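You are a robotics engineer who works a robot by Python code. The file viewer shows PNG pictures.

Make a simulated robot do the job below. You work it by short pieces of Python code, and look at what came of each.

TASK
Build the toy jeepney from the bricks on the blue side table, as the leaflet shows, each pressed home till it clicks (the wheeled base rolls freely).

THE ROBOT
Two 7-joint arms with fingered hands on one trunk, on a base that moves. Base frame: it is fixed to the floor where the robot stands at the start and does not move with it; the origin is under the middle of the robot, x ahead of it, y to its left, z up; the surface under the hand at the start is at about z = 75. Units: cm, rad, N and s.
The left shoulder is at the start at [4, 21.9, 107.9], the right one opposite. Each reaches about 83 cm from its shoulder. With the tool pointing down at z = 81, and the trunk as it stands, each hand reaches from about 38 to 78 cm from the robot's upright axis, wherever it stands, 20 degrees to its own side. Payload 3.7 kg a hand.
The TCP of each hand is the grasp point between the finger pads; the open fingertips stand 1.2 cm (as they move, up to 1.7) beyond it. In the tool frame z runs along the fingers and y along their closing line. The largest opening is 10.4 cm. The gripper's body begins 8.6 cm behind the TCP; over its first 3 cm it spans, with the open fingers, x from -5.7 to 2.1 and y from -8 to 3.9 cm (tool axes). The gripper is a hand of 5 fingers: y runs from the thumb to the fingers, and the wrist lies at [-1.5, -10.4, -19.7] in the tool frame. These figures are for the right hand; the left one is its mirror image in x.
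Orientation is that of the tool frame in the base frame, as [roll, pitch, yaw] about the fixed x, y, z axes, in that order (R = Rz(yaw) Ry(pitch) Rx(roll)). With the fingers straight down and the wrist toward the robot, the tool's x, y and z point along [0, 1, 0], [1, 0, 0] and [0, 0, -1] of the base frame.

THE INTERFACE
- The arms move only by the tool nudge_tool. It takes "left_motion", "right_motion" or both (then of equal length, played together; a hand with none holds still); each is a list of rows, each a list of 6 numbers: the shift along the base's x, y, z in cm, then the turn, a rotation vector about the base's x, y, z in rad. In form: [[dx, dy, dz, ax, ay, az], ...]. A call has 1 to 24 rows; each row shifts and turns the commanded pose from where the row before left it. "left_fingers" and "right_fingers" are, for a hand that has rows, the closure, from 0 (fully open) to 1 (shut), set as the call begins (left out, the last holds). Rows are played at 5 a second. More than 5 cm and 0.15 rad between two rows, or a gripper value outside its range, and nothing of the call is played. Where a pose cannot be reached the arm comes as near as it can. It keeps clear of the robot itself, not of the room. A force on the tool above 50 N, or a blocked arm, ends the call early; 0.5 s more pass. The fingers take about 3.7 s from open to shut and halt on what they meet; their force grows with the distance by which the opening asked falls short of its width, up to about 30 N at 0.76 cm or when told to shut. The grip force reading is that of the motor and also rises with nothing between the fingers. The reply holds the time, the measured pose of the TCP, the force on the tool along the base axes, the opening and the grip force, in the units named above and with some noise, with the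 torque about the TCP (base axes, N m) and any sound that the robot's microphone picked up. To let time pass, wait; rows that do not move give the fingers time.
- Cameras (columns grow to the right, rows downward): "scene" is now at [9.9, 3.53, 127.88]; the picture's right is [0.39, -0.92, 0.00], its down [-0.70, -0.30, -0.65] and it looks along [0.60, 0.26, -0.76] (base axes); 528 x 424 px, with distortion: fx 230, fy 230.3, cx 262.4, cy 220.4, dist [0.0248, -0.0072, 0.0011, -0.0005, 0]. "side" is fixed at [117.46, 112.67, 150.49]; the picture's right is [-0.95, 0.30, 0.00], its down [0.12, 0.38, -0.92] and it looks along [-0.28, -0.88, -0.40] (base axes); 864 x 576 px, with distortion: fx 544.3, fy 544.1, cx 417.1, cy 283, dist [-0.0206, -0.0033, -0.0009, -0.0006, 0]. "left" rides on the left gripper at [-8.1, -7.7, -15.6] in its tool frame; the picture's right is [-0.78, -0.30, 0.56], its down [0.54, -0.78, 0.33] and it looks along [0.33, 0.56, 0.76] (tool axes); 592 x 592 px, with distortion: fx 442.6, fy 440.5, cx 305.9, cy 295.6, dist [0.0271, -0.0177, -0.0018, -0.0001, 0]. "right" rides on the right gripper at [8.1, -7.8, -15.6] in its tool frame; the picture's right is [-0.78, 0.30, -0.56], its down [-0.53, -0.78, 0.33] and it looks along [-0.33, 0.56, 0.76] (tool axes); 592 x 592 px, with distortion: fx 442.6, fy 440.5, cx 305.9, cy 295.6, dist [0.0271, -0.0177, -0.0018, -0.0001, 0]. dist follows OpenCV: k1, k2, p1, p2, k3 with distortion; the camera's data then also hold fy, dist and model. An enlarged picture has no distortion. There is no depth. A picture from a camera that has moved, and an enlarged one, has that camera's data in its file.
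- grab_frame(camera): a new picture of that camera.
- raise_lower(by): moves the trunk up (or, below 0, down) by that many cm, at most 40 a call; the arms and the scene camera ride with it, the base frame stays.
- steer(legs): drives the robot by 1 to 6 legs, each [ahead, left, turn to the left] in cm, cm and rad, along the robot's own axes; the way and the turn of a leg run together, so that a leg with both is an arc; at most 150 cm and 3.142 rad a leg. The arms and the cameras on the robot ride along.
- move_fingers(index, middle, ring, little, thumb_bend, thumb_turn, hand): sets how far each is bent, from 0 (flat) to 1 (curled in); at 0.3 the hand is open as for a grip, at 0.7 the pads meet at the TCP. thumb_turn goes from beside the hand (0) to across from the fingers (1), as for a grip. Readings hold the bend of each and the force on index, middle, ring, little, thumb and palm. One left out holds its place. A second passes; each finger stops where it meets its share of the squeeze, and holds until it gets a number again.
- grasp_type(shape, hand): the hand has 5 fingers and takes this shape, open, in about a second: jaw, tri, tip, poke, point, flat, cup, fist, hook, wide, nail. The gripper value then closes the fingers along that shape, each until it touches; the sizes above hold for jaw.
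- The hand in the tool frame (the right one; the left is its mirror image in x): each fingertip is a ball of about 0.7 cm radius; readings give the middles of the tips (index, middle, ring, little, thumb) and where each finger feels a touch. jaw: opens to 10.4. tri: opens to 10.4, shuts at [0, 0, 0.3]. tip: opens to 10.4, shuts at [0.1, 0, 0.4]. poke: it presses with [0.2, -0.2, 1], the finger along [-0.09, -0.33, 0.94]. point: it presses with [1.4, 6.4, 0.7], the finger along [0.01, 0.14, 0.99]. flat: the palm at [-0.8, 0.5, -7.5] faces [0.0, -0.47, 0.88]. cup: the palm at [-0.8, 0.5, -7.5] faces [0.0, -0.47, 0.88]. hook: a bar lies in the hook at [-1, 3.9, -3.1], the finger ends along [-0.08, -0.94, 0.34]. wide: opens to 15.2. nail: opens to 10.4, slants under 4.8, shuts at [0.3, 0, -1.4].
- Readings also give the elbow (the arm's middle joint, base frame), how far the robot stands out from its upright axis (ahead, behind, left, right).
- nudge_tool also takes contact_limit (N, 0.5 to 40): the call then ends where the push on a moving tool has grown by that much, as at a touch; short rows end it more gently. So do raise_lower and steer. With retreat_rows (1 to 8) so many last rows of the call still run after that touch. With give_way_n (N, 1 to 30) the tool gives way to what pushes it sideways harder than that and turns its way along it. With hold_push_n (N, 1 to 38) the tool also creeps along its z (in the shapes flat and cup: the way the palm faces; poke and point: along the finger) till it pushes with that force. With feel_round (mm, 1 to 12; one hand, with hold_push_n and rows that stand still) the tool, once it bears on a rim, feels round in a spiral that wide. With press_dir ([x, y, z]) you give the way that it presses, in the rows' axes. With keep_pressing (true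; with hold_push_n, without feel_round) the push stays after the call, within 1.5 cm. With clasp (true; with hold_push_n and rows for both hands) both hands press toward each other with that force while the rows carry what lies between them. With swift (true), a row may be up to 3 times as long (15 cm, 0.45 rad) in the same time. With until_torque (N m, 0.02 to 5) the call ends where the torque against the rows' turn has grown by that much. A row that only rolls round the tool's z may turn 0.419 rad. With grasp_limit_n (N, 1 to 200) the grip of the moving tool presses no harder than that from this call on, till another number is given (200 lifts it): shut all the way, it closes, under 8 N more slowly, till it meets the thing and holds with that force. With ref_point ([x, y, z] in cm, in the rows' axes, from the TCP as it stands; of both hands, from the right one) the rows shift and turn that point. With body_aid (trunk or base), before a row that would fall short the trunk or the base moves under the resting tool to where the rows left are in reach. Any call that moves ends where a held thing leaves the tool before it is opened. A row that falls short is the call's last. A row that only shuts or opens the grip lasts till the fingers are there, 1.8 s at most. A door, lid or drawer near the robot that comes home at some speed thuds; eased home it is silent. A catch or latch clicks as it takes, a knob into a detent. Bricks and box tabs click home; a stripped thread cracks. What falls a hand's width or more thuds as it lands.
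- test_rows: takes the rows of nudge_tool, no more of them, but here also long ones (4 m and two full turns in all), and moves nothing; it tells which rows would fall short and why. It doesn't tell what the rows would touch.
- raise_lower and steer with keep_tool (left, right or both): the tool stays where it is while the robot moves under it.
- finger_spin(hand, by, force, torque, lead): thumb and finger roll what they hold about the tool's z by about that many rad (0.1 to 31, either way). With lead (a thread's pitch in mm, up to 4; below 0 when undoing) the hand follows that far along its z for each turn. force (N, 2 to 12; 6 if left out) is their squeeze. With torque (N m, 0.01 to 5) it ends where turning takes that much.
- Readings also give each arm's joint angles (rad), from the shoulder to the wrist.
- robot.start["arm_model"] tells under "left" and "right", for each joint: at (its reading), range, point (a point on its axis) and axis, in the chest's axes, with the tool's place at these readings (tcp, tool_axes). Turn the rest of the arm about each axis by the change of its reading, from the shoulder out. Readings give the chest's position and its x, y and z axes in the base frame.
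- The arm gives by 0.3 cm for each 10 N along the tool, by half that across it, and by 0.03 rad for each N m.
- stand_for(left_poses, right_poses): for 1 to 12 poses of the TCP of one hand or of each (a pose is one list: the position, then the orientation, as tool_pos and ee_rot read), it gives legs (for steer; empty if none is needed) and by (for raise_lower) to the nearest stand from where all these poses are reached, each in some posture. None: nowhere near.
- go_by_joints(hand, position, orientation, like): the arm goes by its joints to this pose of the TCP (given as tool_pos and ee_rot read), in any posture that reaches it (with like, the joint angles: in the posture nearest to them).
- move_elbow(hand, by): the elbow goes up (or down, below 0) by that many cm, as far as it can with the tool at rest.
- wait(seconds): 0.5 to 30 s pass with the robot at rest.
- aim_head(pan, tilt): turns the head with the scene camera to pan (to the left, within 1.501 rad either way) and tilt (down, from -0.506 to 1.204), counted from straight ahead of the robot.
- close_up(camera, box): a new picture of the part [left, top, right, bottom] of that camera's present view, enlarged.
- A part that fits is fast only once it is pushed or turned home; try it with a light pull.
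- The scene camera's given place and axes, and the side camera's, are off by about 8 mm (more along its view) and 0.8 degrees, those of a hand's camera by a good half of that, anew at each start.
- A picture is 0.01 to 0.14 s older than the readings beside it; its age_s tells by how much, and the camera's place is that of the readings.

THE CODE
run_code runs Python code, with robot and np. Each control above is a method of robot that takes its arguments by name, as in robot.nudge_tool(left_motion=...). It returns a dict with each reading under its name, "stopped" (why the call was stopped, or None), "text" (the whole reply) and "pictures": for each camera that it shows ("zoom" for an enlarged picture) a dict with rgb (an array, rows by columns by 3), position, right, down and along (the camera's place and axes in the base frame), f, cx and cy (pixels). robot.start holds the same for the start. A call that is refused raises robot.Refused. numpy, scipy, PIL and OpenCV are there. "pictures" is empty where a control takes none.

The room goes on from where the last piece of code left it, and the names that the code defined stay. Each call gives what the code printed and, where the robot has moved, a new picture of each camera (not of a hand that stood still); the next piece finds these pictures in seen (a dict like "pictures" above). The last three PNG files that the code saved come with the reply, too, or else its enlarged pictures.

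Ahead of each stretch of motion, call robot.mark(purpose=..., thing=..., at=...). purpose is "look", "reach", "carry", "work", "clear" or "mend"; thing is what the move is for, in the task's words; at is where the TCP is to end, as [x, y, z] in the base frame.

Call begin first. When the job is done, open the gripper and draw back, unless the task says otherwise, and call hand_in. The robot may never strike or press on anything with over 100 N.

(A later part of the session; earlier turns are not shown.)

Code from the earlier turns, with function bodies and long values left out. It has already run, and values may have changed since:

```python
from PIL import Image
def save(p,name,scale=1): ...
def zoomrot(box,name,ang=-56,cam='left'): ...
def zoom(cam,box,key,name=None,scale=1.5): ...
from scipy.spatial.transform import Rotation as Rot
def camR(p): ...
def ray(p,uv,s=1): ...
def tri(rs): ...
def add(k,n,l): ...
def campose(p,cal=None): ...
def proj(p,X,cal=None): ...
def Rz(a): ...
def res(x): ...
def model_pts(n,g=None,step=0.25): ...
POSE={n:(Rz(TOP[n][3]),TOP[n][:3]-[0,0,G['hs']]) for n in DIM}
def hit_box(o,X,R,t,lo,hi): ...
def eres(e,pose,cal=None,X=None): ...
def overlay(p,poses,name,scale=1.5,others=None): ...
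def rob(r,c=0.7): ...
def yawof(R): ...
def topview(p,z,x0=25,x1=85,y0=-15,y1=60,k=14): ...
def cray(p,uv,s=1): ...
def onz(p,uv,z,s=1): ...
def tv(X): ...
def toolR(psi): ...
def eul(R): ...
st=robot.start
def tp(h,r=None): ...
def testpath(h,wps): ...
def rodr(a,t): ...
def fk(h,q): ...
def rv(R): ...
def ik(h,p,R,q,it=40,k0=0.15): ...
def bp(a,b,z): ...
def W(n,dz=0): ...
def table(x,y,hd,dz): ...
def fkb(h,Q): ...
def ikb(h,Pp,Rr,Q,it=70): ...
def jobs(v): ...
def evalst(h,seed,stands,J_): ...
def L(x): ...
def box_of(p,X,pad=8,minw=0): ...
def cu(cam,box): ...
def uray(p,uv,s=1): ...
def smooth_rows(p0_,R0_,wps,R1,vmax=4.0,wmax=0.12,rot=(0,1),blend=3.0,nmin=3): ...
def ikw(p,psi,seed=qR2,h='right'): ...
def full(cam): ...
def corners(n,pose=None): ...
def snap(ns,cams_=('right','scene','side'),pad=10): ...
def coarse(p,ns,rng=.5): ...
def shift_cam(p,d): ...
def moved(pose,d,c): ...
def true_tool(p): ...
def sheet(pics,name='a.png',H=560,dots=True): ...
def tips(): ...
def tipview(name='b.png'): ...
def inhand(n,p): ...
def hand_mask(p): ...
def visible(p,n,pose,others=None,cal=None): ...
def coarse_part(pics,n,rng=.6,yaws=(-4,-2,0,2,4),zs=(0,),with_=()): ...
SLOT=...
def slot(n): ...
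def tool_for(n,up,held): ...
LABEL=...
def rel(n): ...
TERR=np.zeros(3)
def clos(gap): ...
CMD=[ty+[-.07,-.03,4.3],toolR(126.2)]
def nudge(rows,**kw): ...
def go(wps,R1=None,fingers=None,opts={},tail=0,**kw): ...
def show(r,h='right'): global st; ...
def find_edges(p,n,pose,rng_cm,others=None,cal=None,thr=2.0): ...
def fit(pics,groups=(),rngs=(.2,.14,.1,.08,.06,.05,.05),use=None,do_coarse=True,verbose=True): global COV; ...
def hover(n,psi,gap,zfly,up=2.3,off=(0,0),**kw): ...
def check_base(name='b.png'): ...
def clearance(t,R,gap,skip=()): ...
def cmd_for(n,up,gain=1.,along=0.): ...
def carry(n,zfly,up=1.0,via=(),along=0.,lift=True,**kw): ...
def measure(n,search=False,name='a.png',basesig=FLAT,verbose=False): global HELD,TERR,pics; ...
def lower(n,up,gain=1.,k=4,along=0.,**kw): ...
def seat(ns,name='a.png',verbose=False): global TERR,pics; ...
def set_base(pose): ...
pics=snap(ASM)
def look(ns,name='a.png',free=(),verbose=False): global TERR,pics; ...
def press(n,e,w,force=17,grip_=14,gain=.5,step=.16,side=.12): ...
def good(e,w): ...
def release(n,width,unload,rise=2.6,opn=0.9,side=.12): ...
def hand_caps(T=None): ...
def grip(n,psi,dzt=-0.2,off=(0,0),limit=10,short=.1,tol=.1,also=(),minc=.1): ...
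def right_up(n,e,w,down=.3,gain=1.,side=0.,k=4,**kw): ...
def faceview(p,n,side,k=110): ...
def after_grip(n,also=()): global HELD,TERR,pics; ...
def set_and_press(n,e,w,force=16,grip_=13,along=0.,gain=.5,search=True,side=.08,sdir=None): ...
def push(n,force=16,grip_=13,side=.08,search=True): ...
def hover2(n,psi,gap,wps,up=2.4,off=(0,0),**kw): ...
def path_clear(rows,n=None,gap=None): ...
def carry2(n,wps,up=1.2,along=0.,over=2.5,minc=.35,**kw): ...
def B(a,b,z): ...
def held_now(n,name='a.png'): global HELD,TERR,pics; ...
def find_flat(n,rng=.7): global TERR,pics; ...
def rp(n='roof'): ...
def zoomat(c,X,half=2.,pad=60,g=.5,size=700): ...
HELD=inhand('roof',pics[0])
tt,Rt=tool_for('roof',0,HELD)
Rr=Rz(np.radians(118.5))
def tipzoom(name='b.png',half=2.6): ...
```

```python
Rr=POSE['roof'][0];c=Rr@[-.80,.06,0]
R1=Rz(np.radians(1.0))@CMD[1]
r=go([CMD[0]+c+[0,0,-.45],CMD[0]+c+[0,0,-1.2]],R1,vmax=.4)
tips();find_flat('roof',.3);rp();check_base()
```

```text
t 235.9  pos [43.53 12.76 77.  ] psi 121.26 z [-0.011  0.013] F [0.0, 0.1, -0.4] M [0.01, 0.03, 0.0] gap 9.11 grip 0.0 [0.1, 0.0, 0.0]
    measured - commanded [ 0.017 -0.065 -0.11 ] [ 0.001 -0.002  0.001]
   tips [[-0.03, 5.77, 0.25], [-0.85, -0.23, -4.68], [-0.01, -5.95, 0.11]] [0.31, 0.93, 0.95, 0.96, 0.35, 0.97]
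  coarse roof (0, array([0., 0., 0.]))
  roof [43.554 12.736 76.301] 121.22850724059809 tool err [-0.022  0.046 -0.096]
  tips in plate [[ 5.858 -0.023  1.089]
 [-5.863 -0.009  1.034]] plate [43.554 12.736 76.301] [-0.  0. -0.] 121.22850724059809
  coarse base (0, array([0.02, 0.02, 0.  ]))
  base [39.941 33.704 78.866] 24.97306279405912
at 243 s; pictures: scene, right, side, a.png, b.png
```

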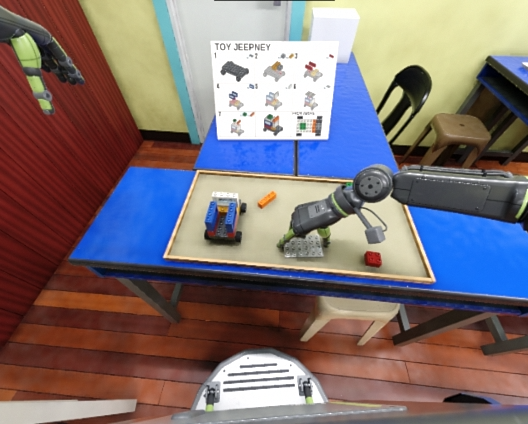

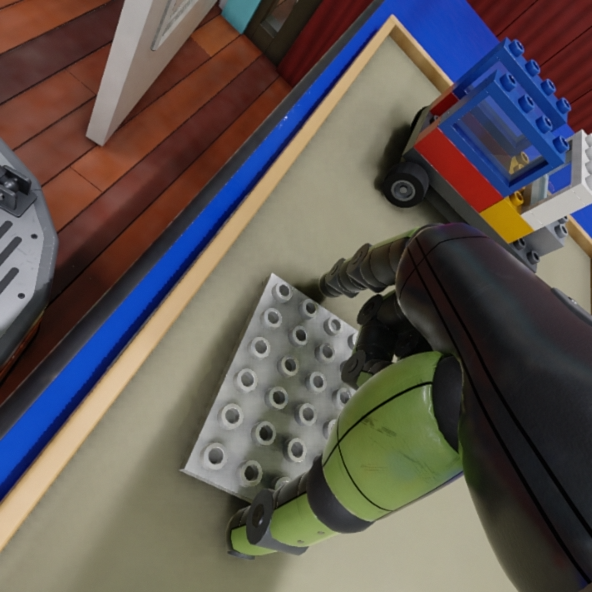

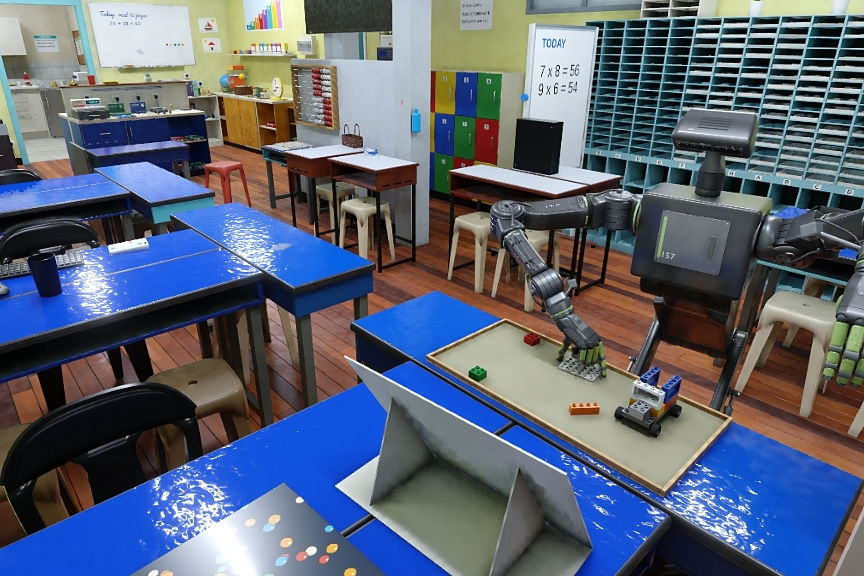

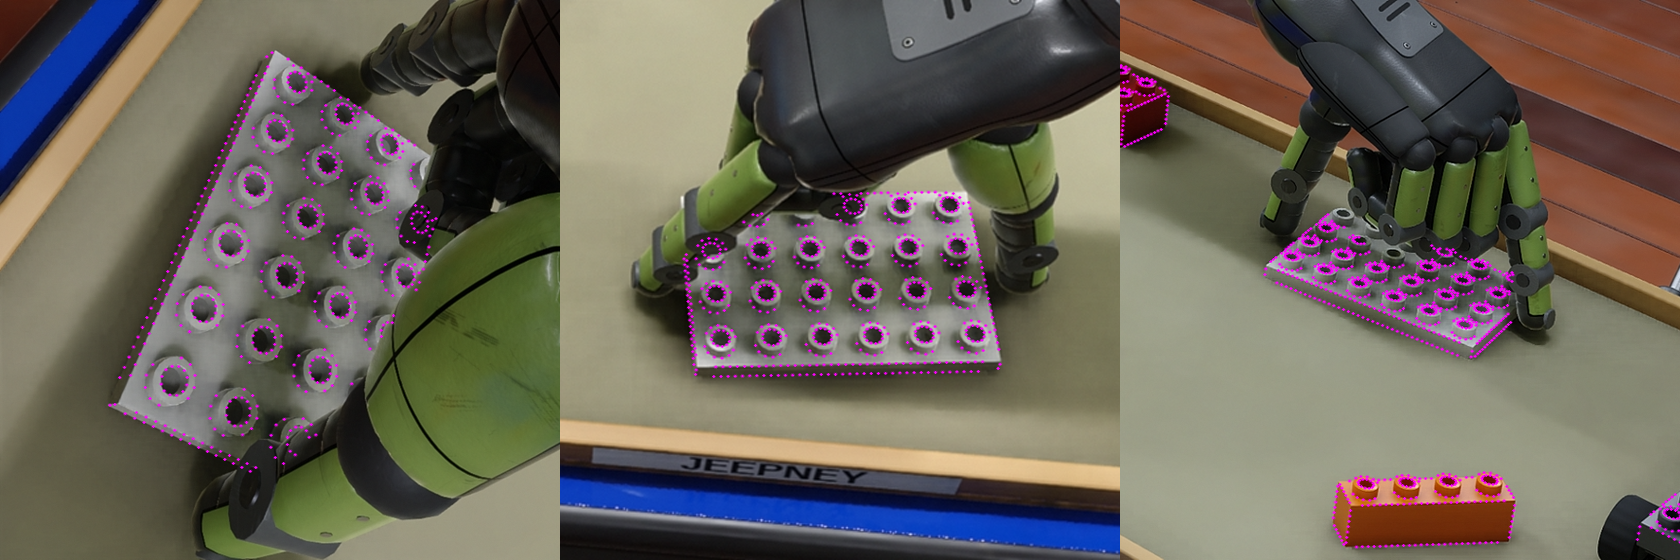

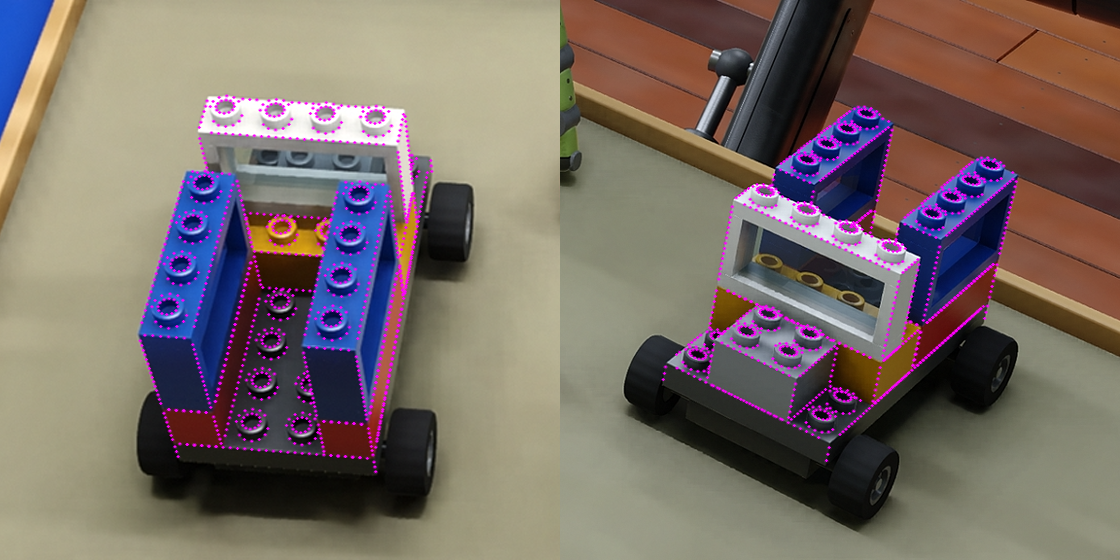

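```python
Rt=tp('right')[1]
r=nudge([np.r_[0,0,-.11,Rt[:,0]*.002]]*2)
tips();look(['roof']);rp()
```

```text
t 246.1  pos [43.51 12.85 76.66] psi 121.26 z [-0.011  0.013] F [-0.8, -0.6, 0.4] M [0.0, -0.01, -0.02] gap 9.11 grip 0.0 [0.0, 0.0, 0.2]
    measured - commanded [-0.003  0.025 -0.23 ] [0.004 0.    0.001]
   tips [[-0.03, 5.77, 0.25], [-0.85, -0.23, -4.68], [-0.01, -5.95, 0.11]] [0.31, 0.93, 0.95, 0.96, 0.35, 0.97]
  tool err [-0.047 -0.1   -0.054] [-0.002  0.001 -0.   ] true - commanded [-0.05  -0.075 -0.284]
  tips in plate [[ 5.833  0.045  0.792]
 [-5.888  0.058  0.737]] plate [43.554 12.736 76.301] [-0.  0. -0.] 121.22850724059809
at 250 s; pictures: scene, side, a.png
```

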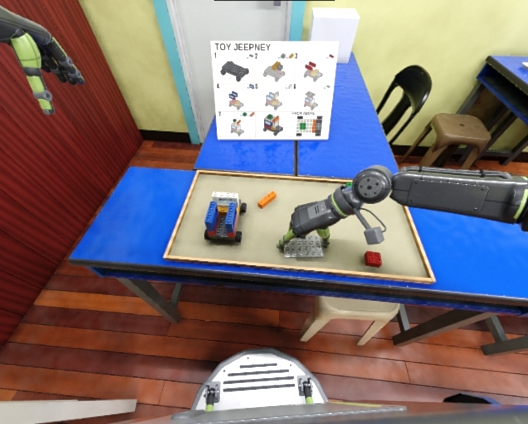

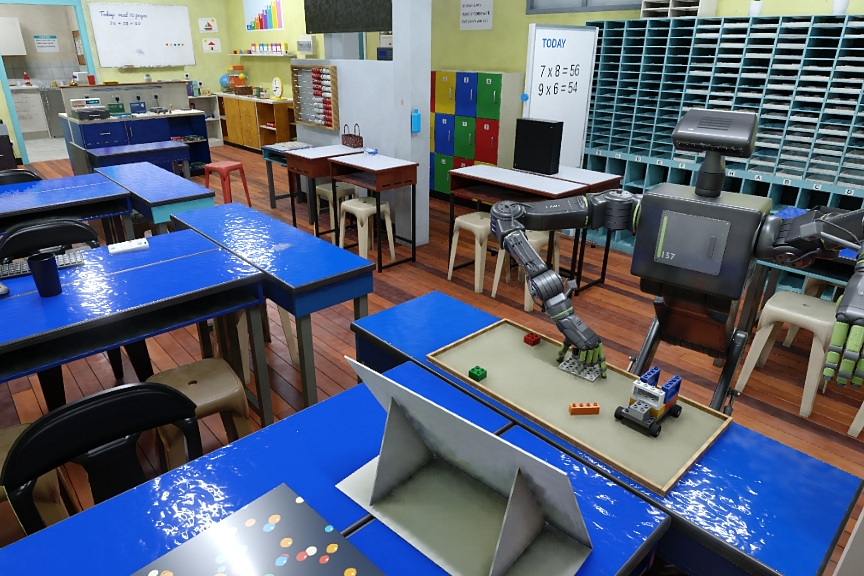

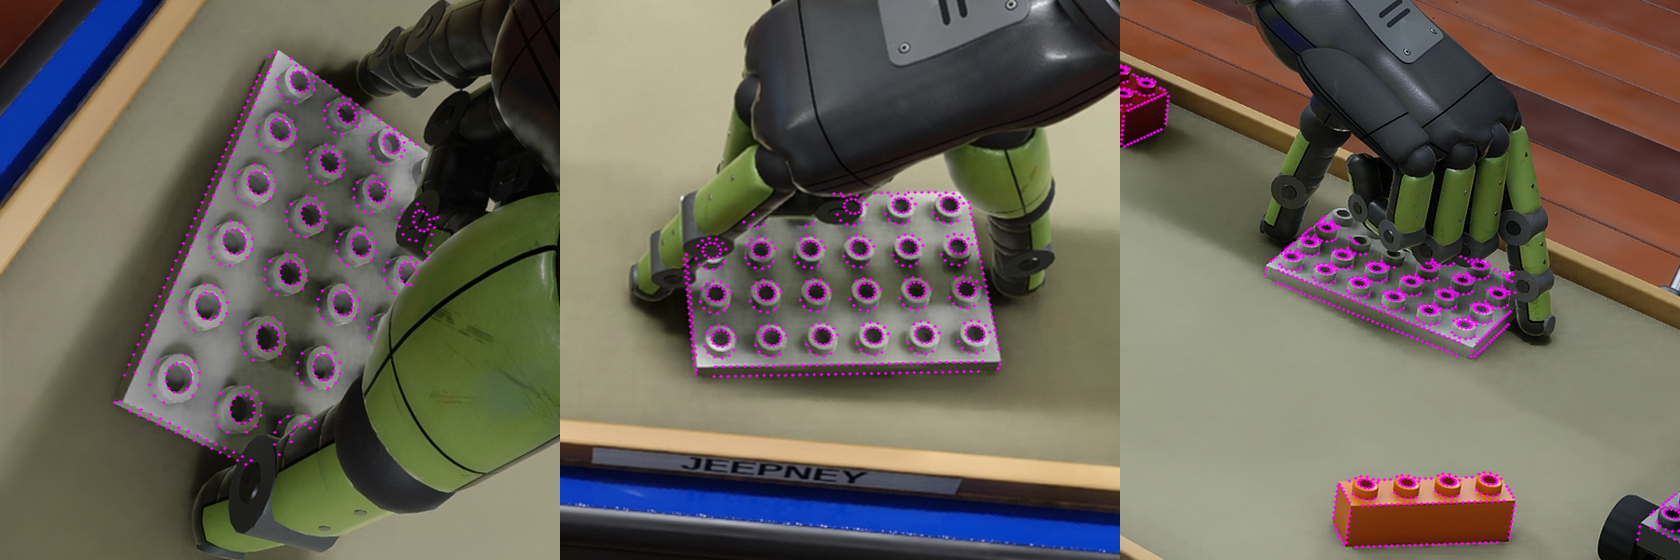

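```python
r=nudge([[0]*6],right_fingers=1.0,grasp_limit_n=2)
tips();find_flat('roof',.4);rp();tipzoom()
```

```text
t 253.0  pos [43.5  12.85 76.71] psi 121.26 z [-0.011  0.013] F [0.22, -0.09, 0.41] M [0.01, 0.0, -0.01] gap 8.73 grip 2.2 [2.6, 0.0, 2.9]
    right_touch : [[0.02, 4.82, 0.62], None, None, None, [0.0, -4.9, 0.36]]
    measured - commanded [-0.013  0.025 -0.18 ] [0.004 0.    0.001]
   tips [[0.0, 5.19, 0.36], [-0.91, -0.32, -5.06], [-0.01, -5.33, 0.25]] [0.35, 0.95, 0.97, 0.98, 0.37, 0.98]
  coarse roof (0, array([-0.04,  0.08,  0.  ]))
  roof [43.509 12.814 76.301] 121.2565167633506 tool err [-0.04  -0.088 -0.046]
  tips in plate [[ 5.176  0.07   0.73 ]
 [-5.344  0.059  0.665]] plate [43.509 12.814 76.301] [-0.  0. -0.] 121.2565167633506
at 253 s; pictures: scene, right, side, a.png, b.png
```

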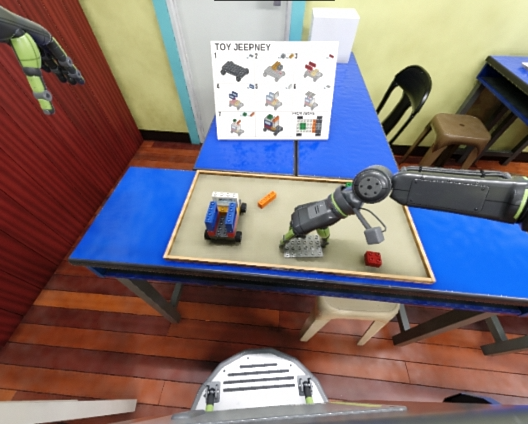

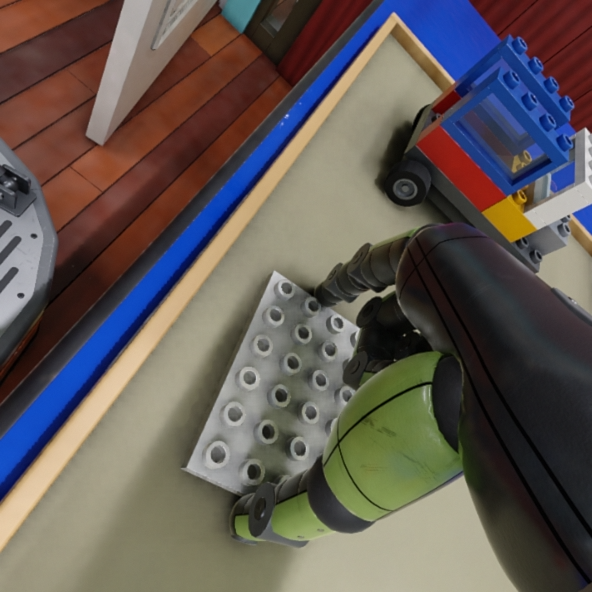

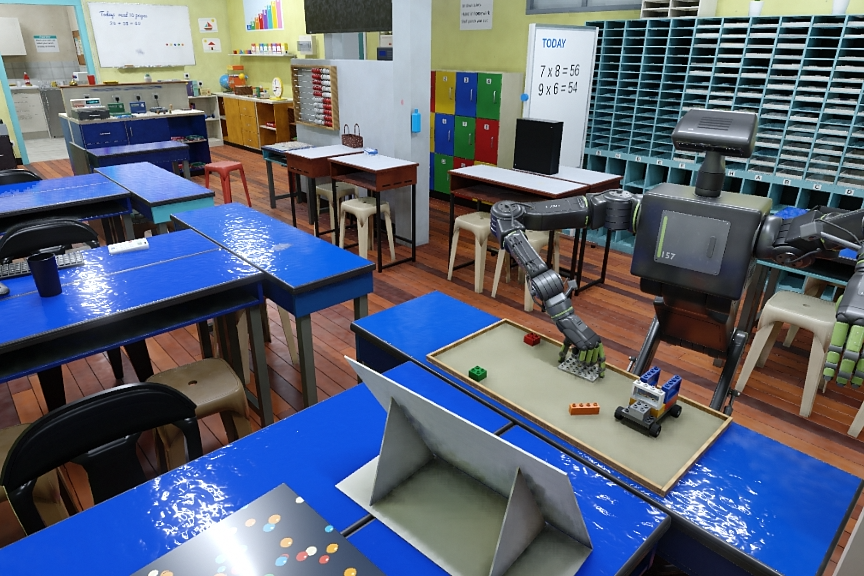

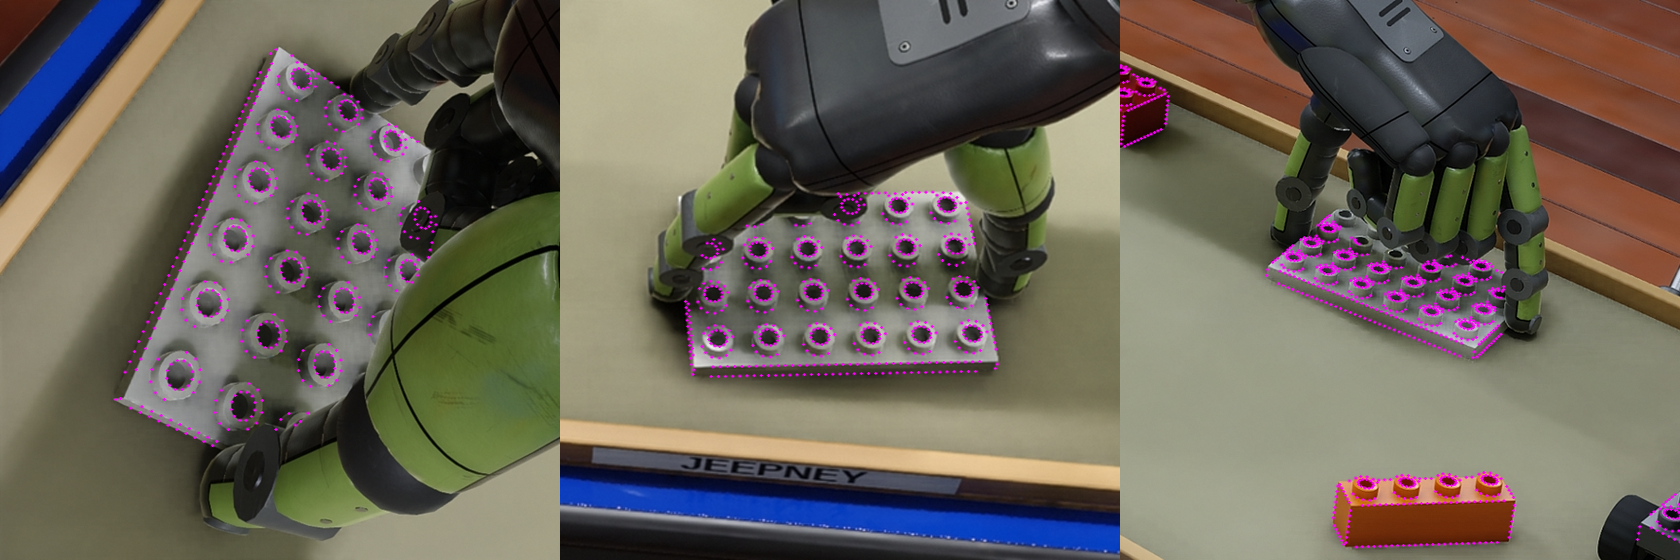

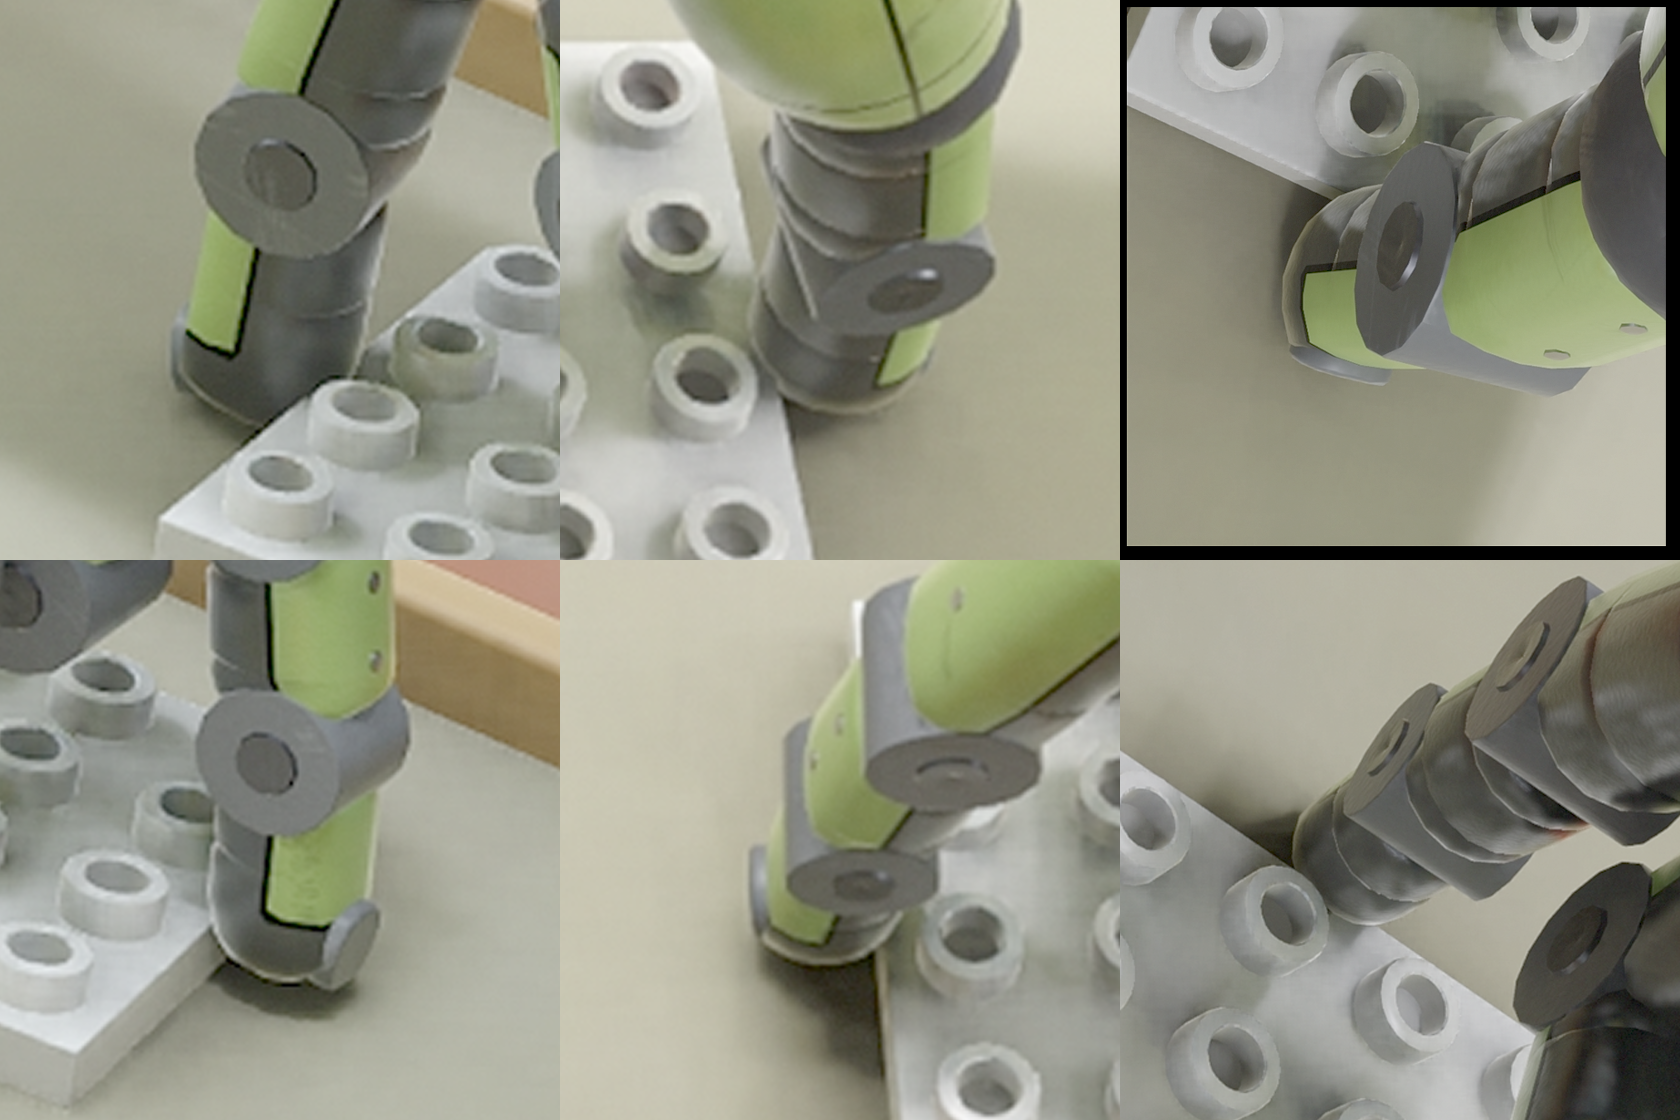

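```python
HELD=inhand('roof',pics[0]);H0=HELD
robot.mark(purpose='carry',thing=LABEL['roof'],at=L(tool_for('roof',0,HELD)[0]))
r=nudge([[0,0,a,0,0,0] for a in(.1,.2,.3,.25,.15)])
tips();held_now('roof');rp();tipzoom()
```

```text
in tool: top middle [-0.071  0.014  0.363] up [ 0.006  0.015 -1.   ] x [-0.     1.     0.015] | tool err [-0.04  -0.088 -0.046]
t 254.2  pos [43.47 12.92 77.83] psi 121.26 z [-0.009  0.014] F [0.4, 0.0, -0.1] M [0.03, 0.02, -0.04] gap 8.86 grip 1.9 [0.2, 0.1, 0.4]
    right_touch : [None, None, None, None, [0.0, -4.17, 0.5]]
    measured - commanded [-0.043  0.095 -0.06 ] [ 0.005 -0.001  0.001]
   tips [[-0.02, 4.74, 0.45], [-0.9, -0.24, -5.1], [0.0, -4.91, 0.42]] [0.38, 0.96, 0.98, 0.98, 0.36, 0.98]
  coarse roof (2, array([-0.4 ,  0.38, -0.2 ]))
  in tool: top middle [-0.115  0.496  1.09 ] up [ 0.007  0.089 -0.996] x [0.02  0.996 0.089] | tool err [-0.264 -0.19   0.438]
  tips in plate [[ 4.171 -0.008  1.642]
 [-5.443  0.235  0.841]] plate [43.034 13.231 77.188] [-0.056 -0.042  0.   ] 122.5564810794511
at 254 s; pictures: scene, right, side, a.png, b.png
```

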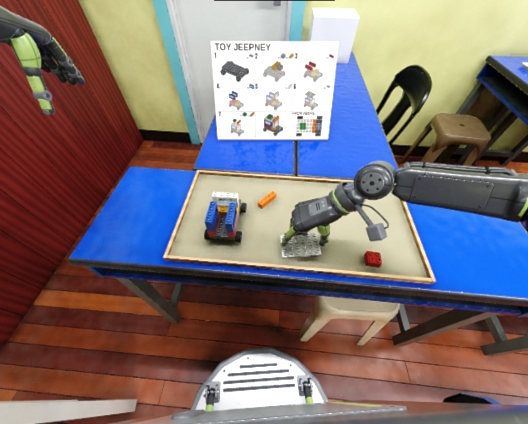

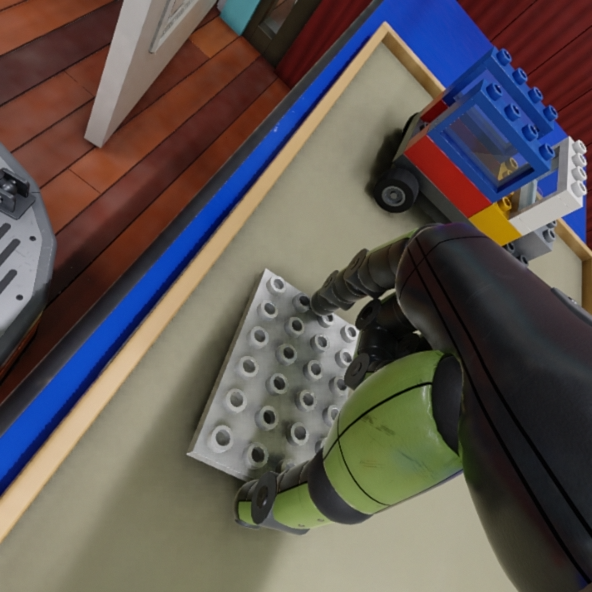

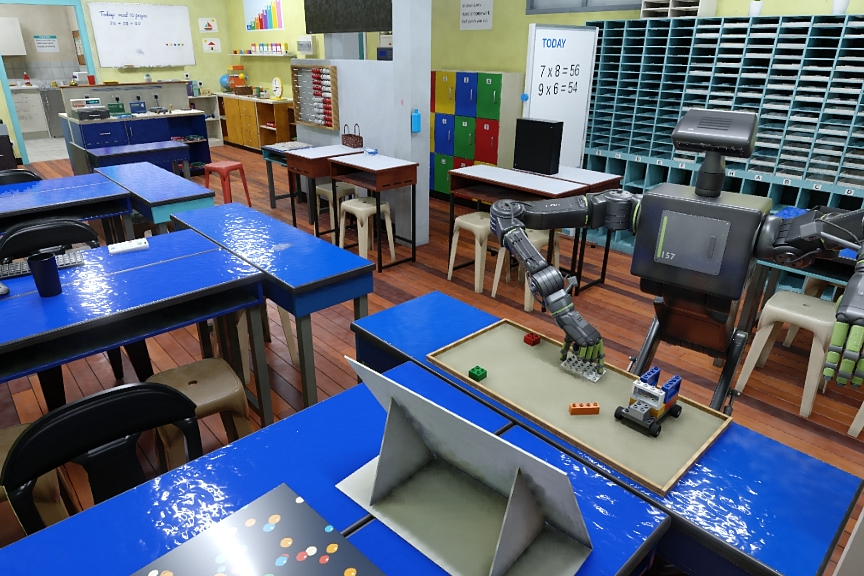

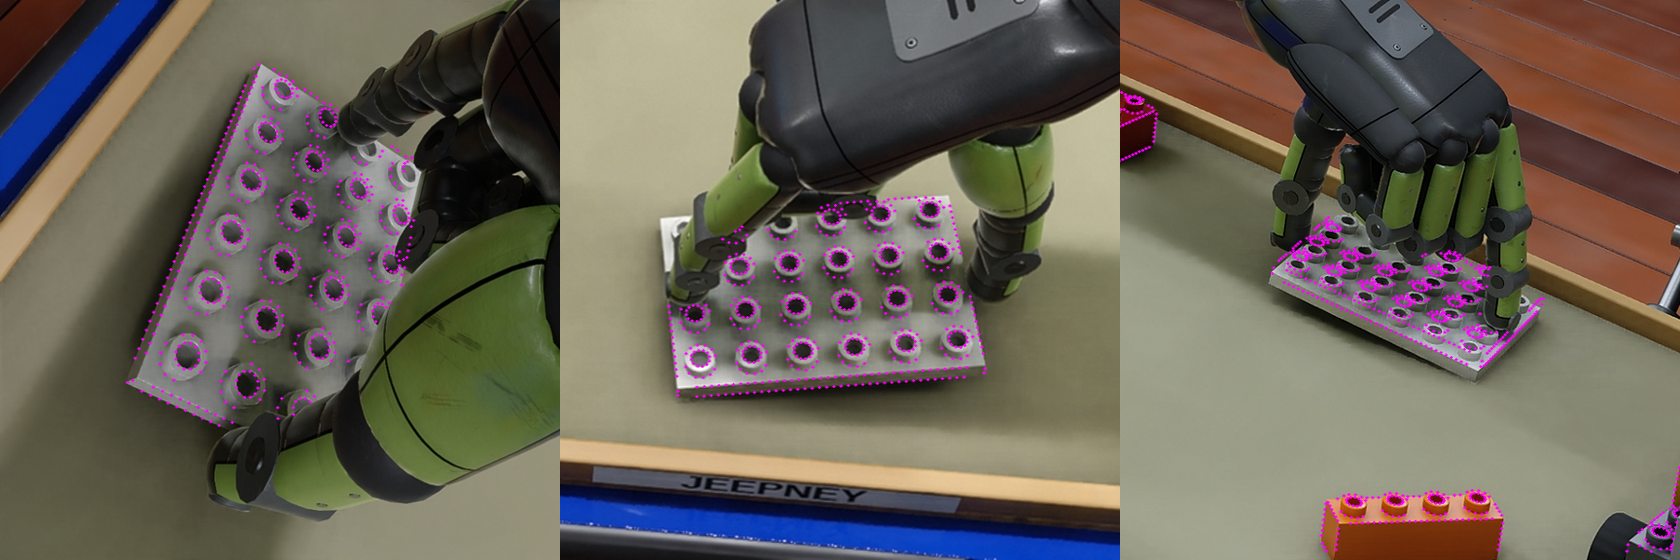

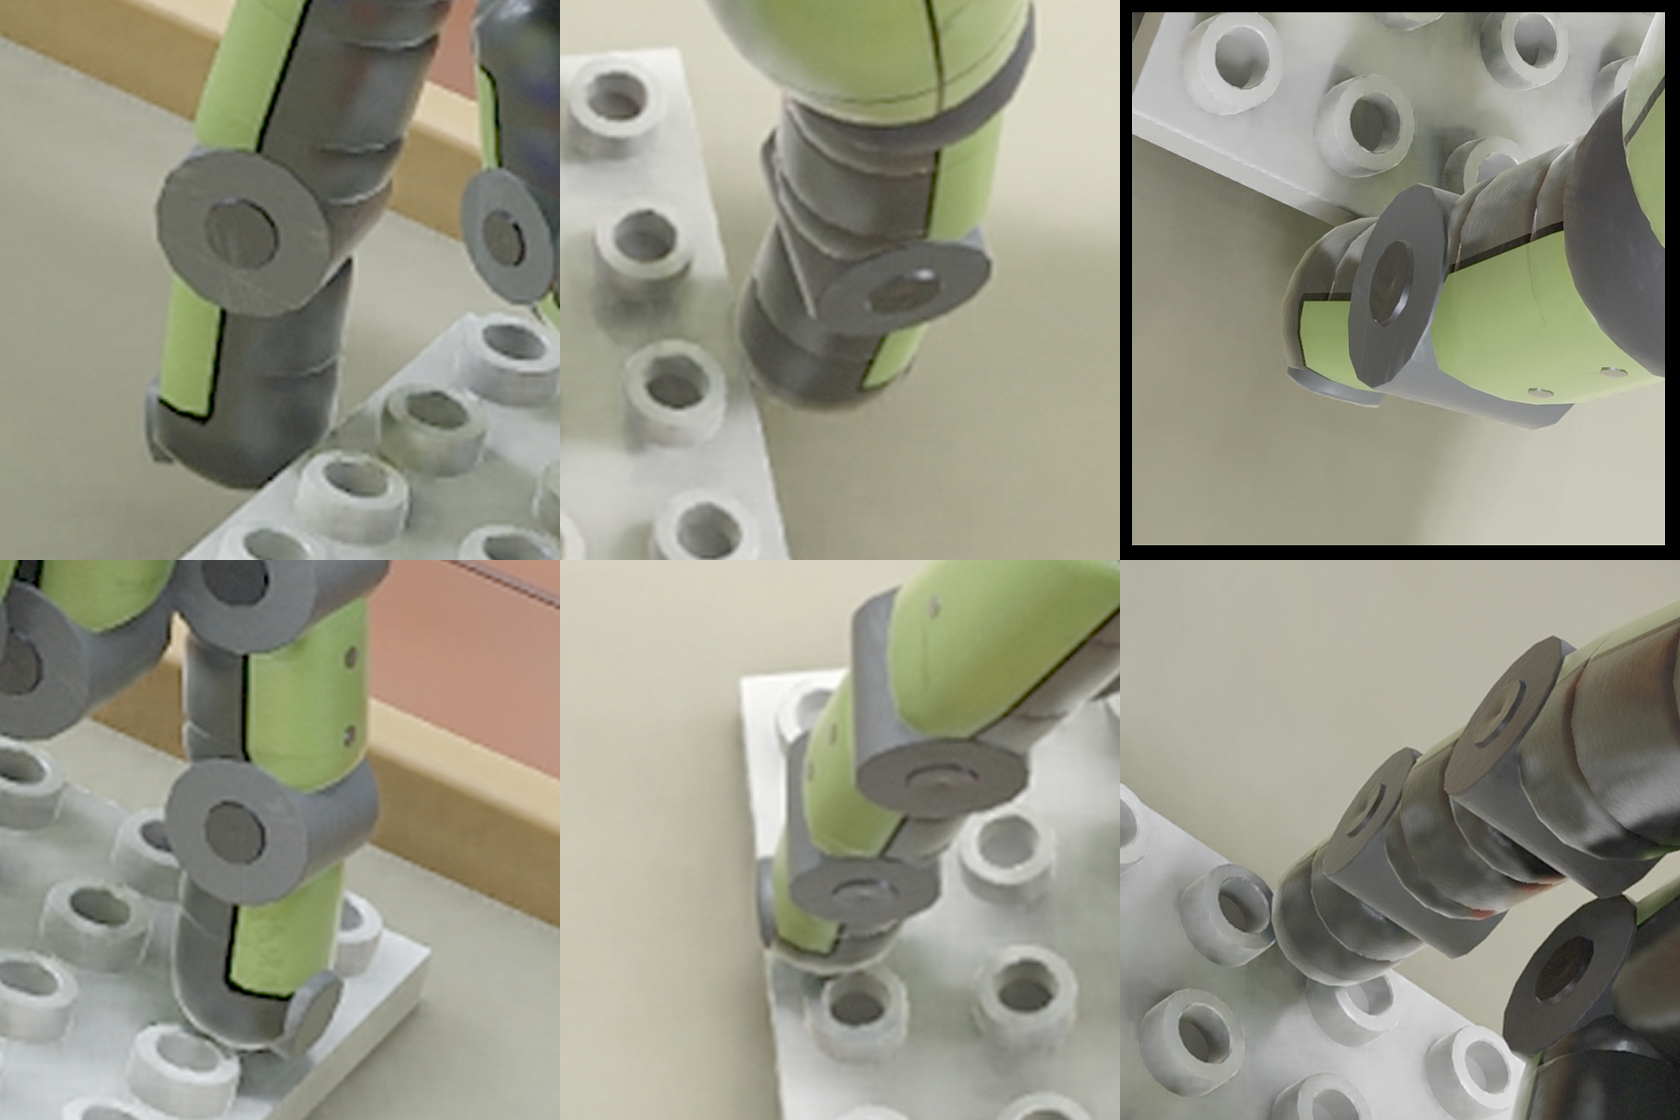

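```python
robot.mark(purpose='mend',thing=LABEL['roof'],at=[43.2,13.3,76.5])
r=nudge([[0,0,.04,0,0,0]]*3,right_fingers=0.0)
tips()
Rr=Rz(np.radians(122));POSE['roof']=(Rr,np.array([43.509,12.814,76.3])+Rr[:,0]*.5)
find_flat('roof',.7);rp()
```

```text
t 256.0  pos [43.45 12.82 77.86] psi 121.26 z [-0.011  0.013] F [-0.6, -0.2, 0.3] M [0.0, 0.0, -0.03] gap 10.13 grip 0.0 [0.0, 0.0, 0.0]
    measured - commanded [-0.063 -0.005 -0.15 ] [0.004 0.    0.001]
   tips [[-0.02, 5.58, 0.36], [-0.85, -0.32, -4.69], [0.02, -5.89, 0.22]] [0.32, 0.93, 0.95, 0.96, 0.3, 0.97]
  coarse roof (0, array([-0.04,  0.08,  0.  ]))
  roof [43.208 13.296 76.3  ] 122.25672470033412 tool err [-0.057 -0.074 -0.077]
  tips in plate [[ 5.02   0.021  1.855]
 [-6.449  0.261  1.805]] plate [43.208 13.296 76.3  ] [-0.  0. -0.] 122.25672470033412
at 256 s; pictures: scene, right, side, a.png
```

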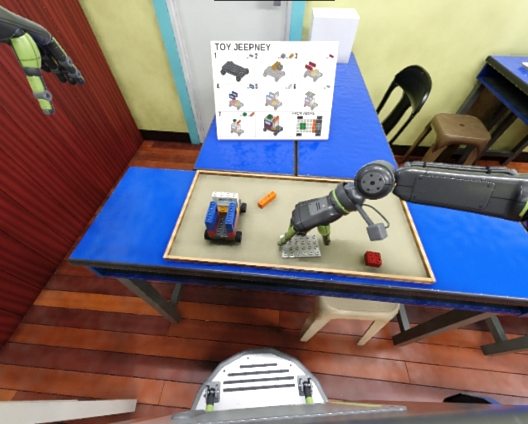

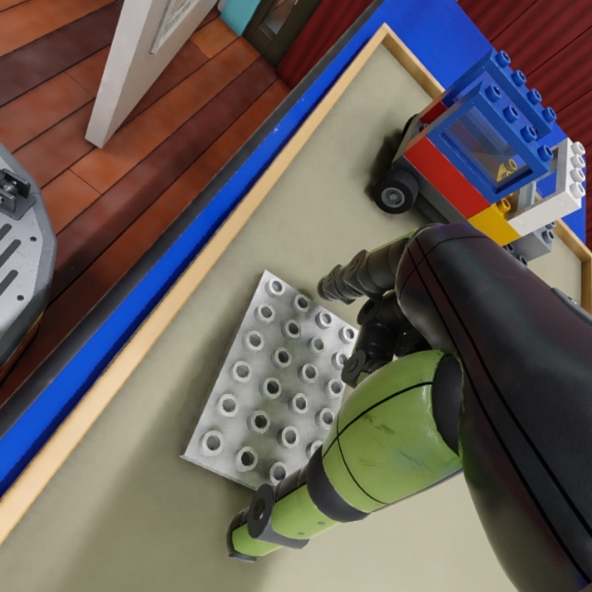

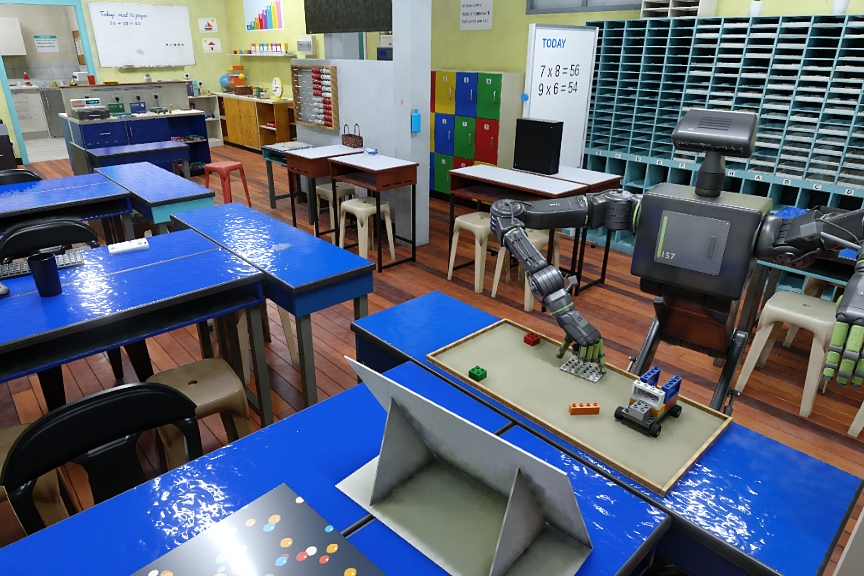

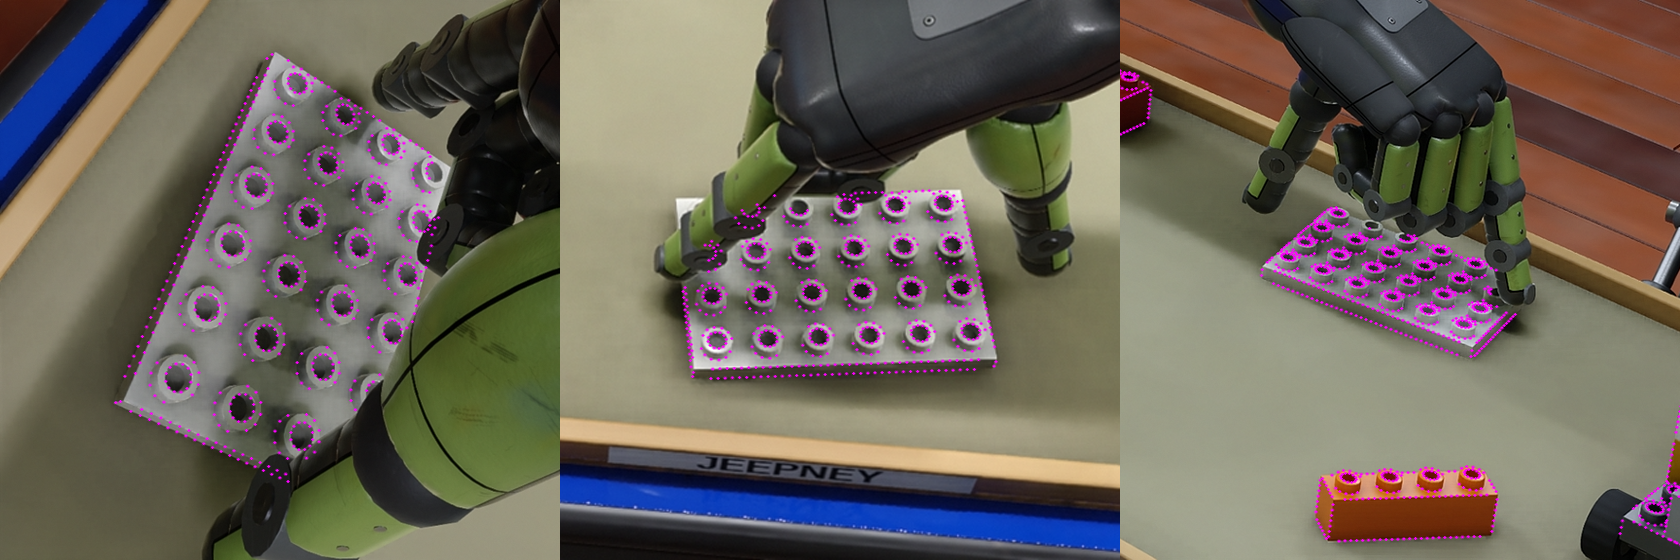

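```python
Rr,tr=POSE['roof'];R1=toolR(yawof(Rr)-90);R1=Rot.from_rotvec(R1[:,0]*0.004).as_matrix()@R1
w=rv(R1@CMD[1].T);d=tr-(tp('right')[0]+TERR)
f=np.array([0,.4,.8,1,1,1,1,1,1,1,1,1,.8,.4]);f/=f.sum();z=np.zeros(14);z[:3]=[.35,.3,.1];z[-2:]=[-.15,-.2]
rows=[np.r_[d[:2]*a,b,w*a] for a,b in zip(f,z)];print(np.abs(np.array(rows)).max(0),robot.test_rows(right_motion=[L(x) if 0 else [float(v) for v in x] for x in rows])['text'].split('\n')[0])
r=nudge(rows,right_fingers=clos(7.0));tips();find_flat('roof',.3);rp();tipzoom()
```

```text
[0.016 0.048 0.35  0.002 0.    0.136] every row is in reach
t 259.2  pos [43.24 13.38 78.35] psi 32.33 z [-0.002 -0.002] F [0.6, 1.1, 0.2] M [-0.03, 0.02, 0.0] gap 7.26 grip 0.0 [0.0, 0.1, 0.1]
    measured - commanded [-0.088  0.005 -0.06 ] [-0.    -0.002  0.001]
   tips [[-0.01, 4.23, 0.38], [-0.91, -0.39, -4.78], [0.01, -4.29, 0.28]] [0.42, 0.93, 0.95, 0.96, 0.42, 1.0]
  coarse roof (0, array([-0.06, -0.06,  0.  ]))
  roof [43.2   13.298 76.301] 122.2363618160526 tool err [-0.06  -0.06  -0.189]
  tips in plate [[ 0.026 -4.224  2.11 ]
 [ 0.032  4.296  2.232]] plate [43.2   13.298 76.301] [-0.  0. -0.] 122.2363618160526
at 259 s; pictures: scene, right, side, a.png, b.png
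```

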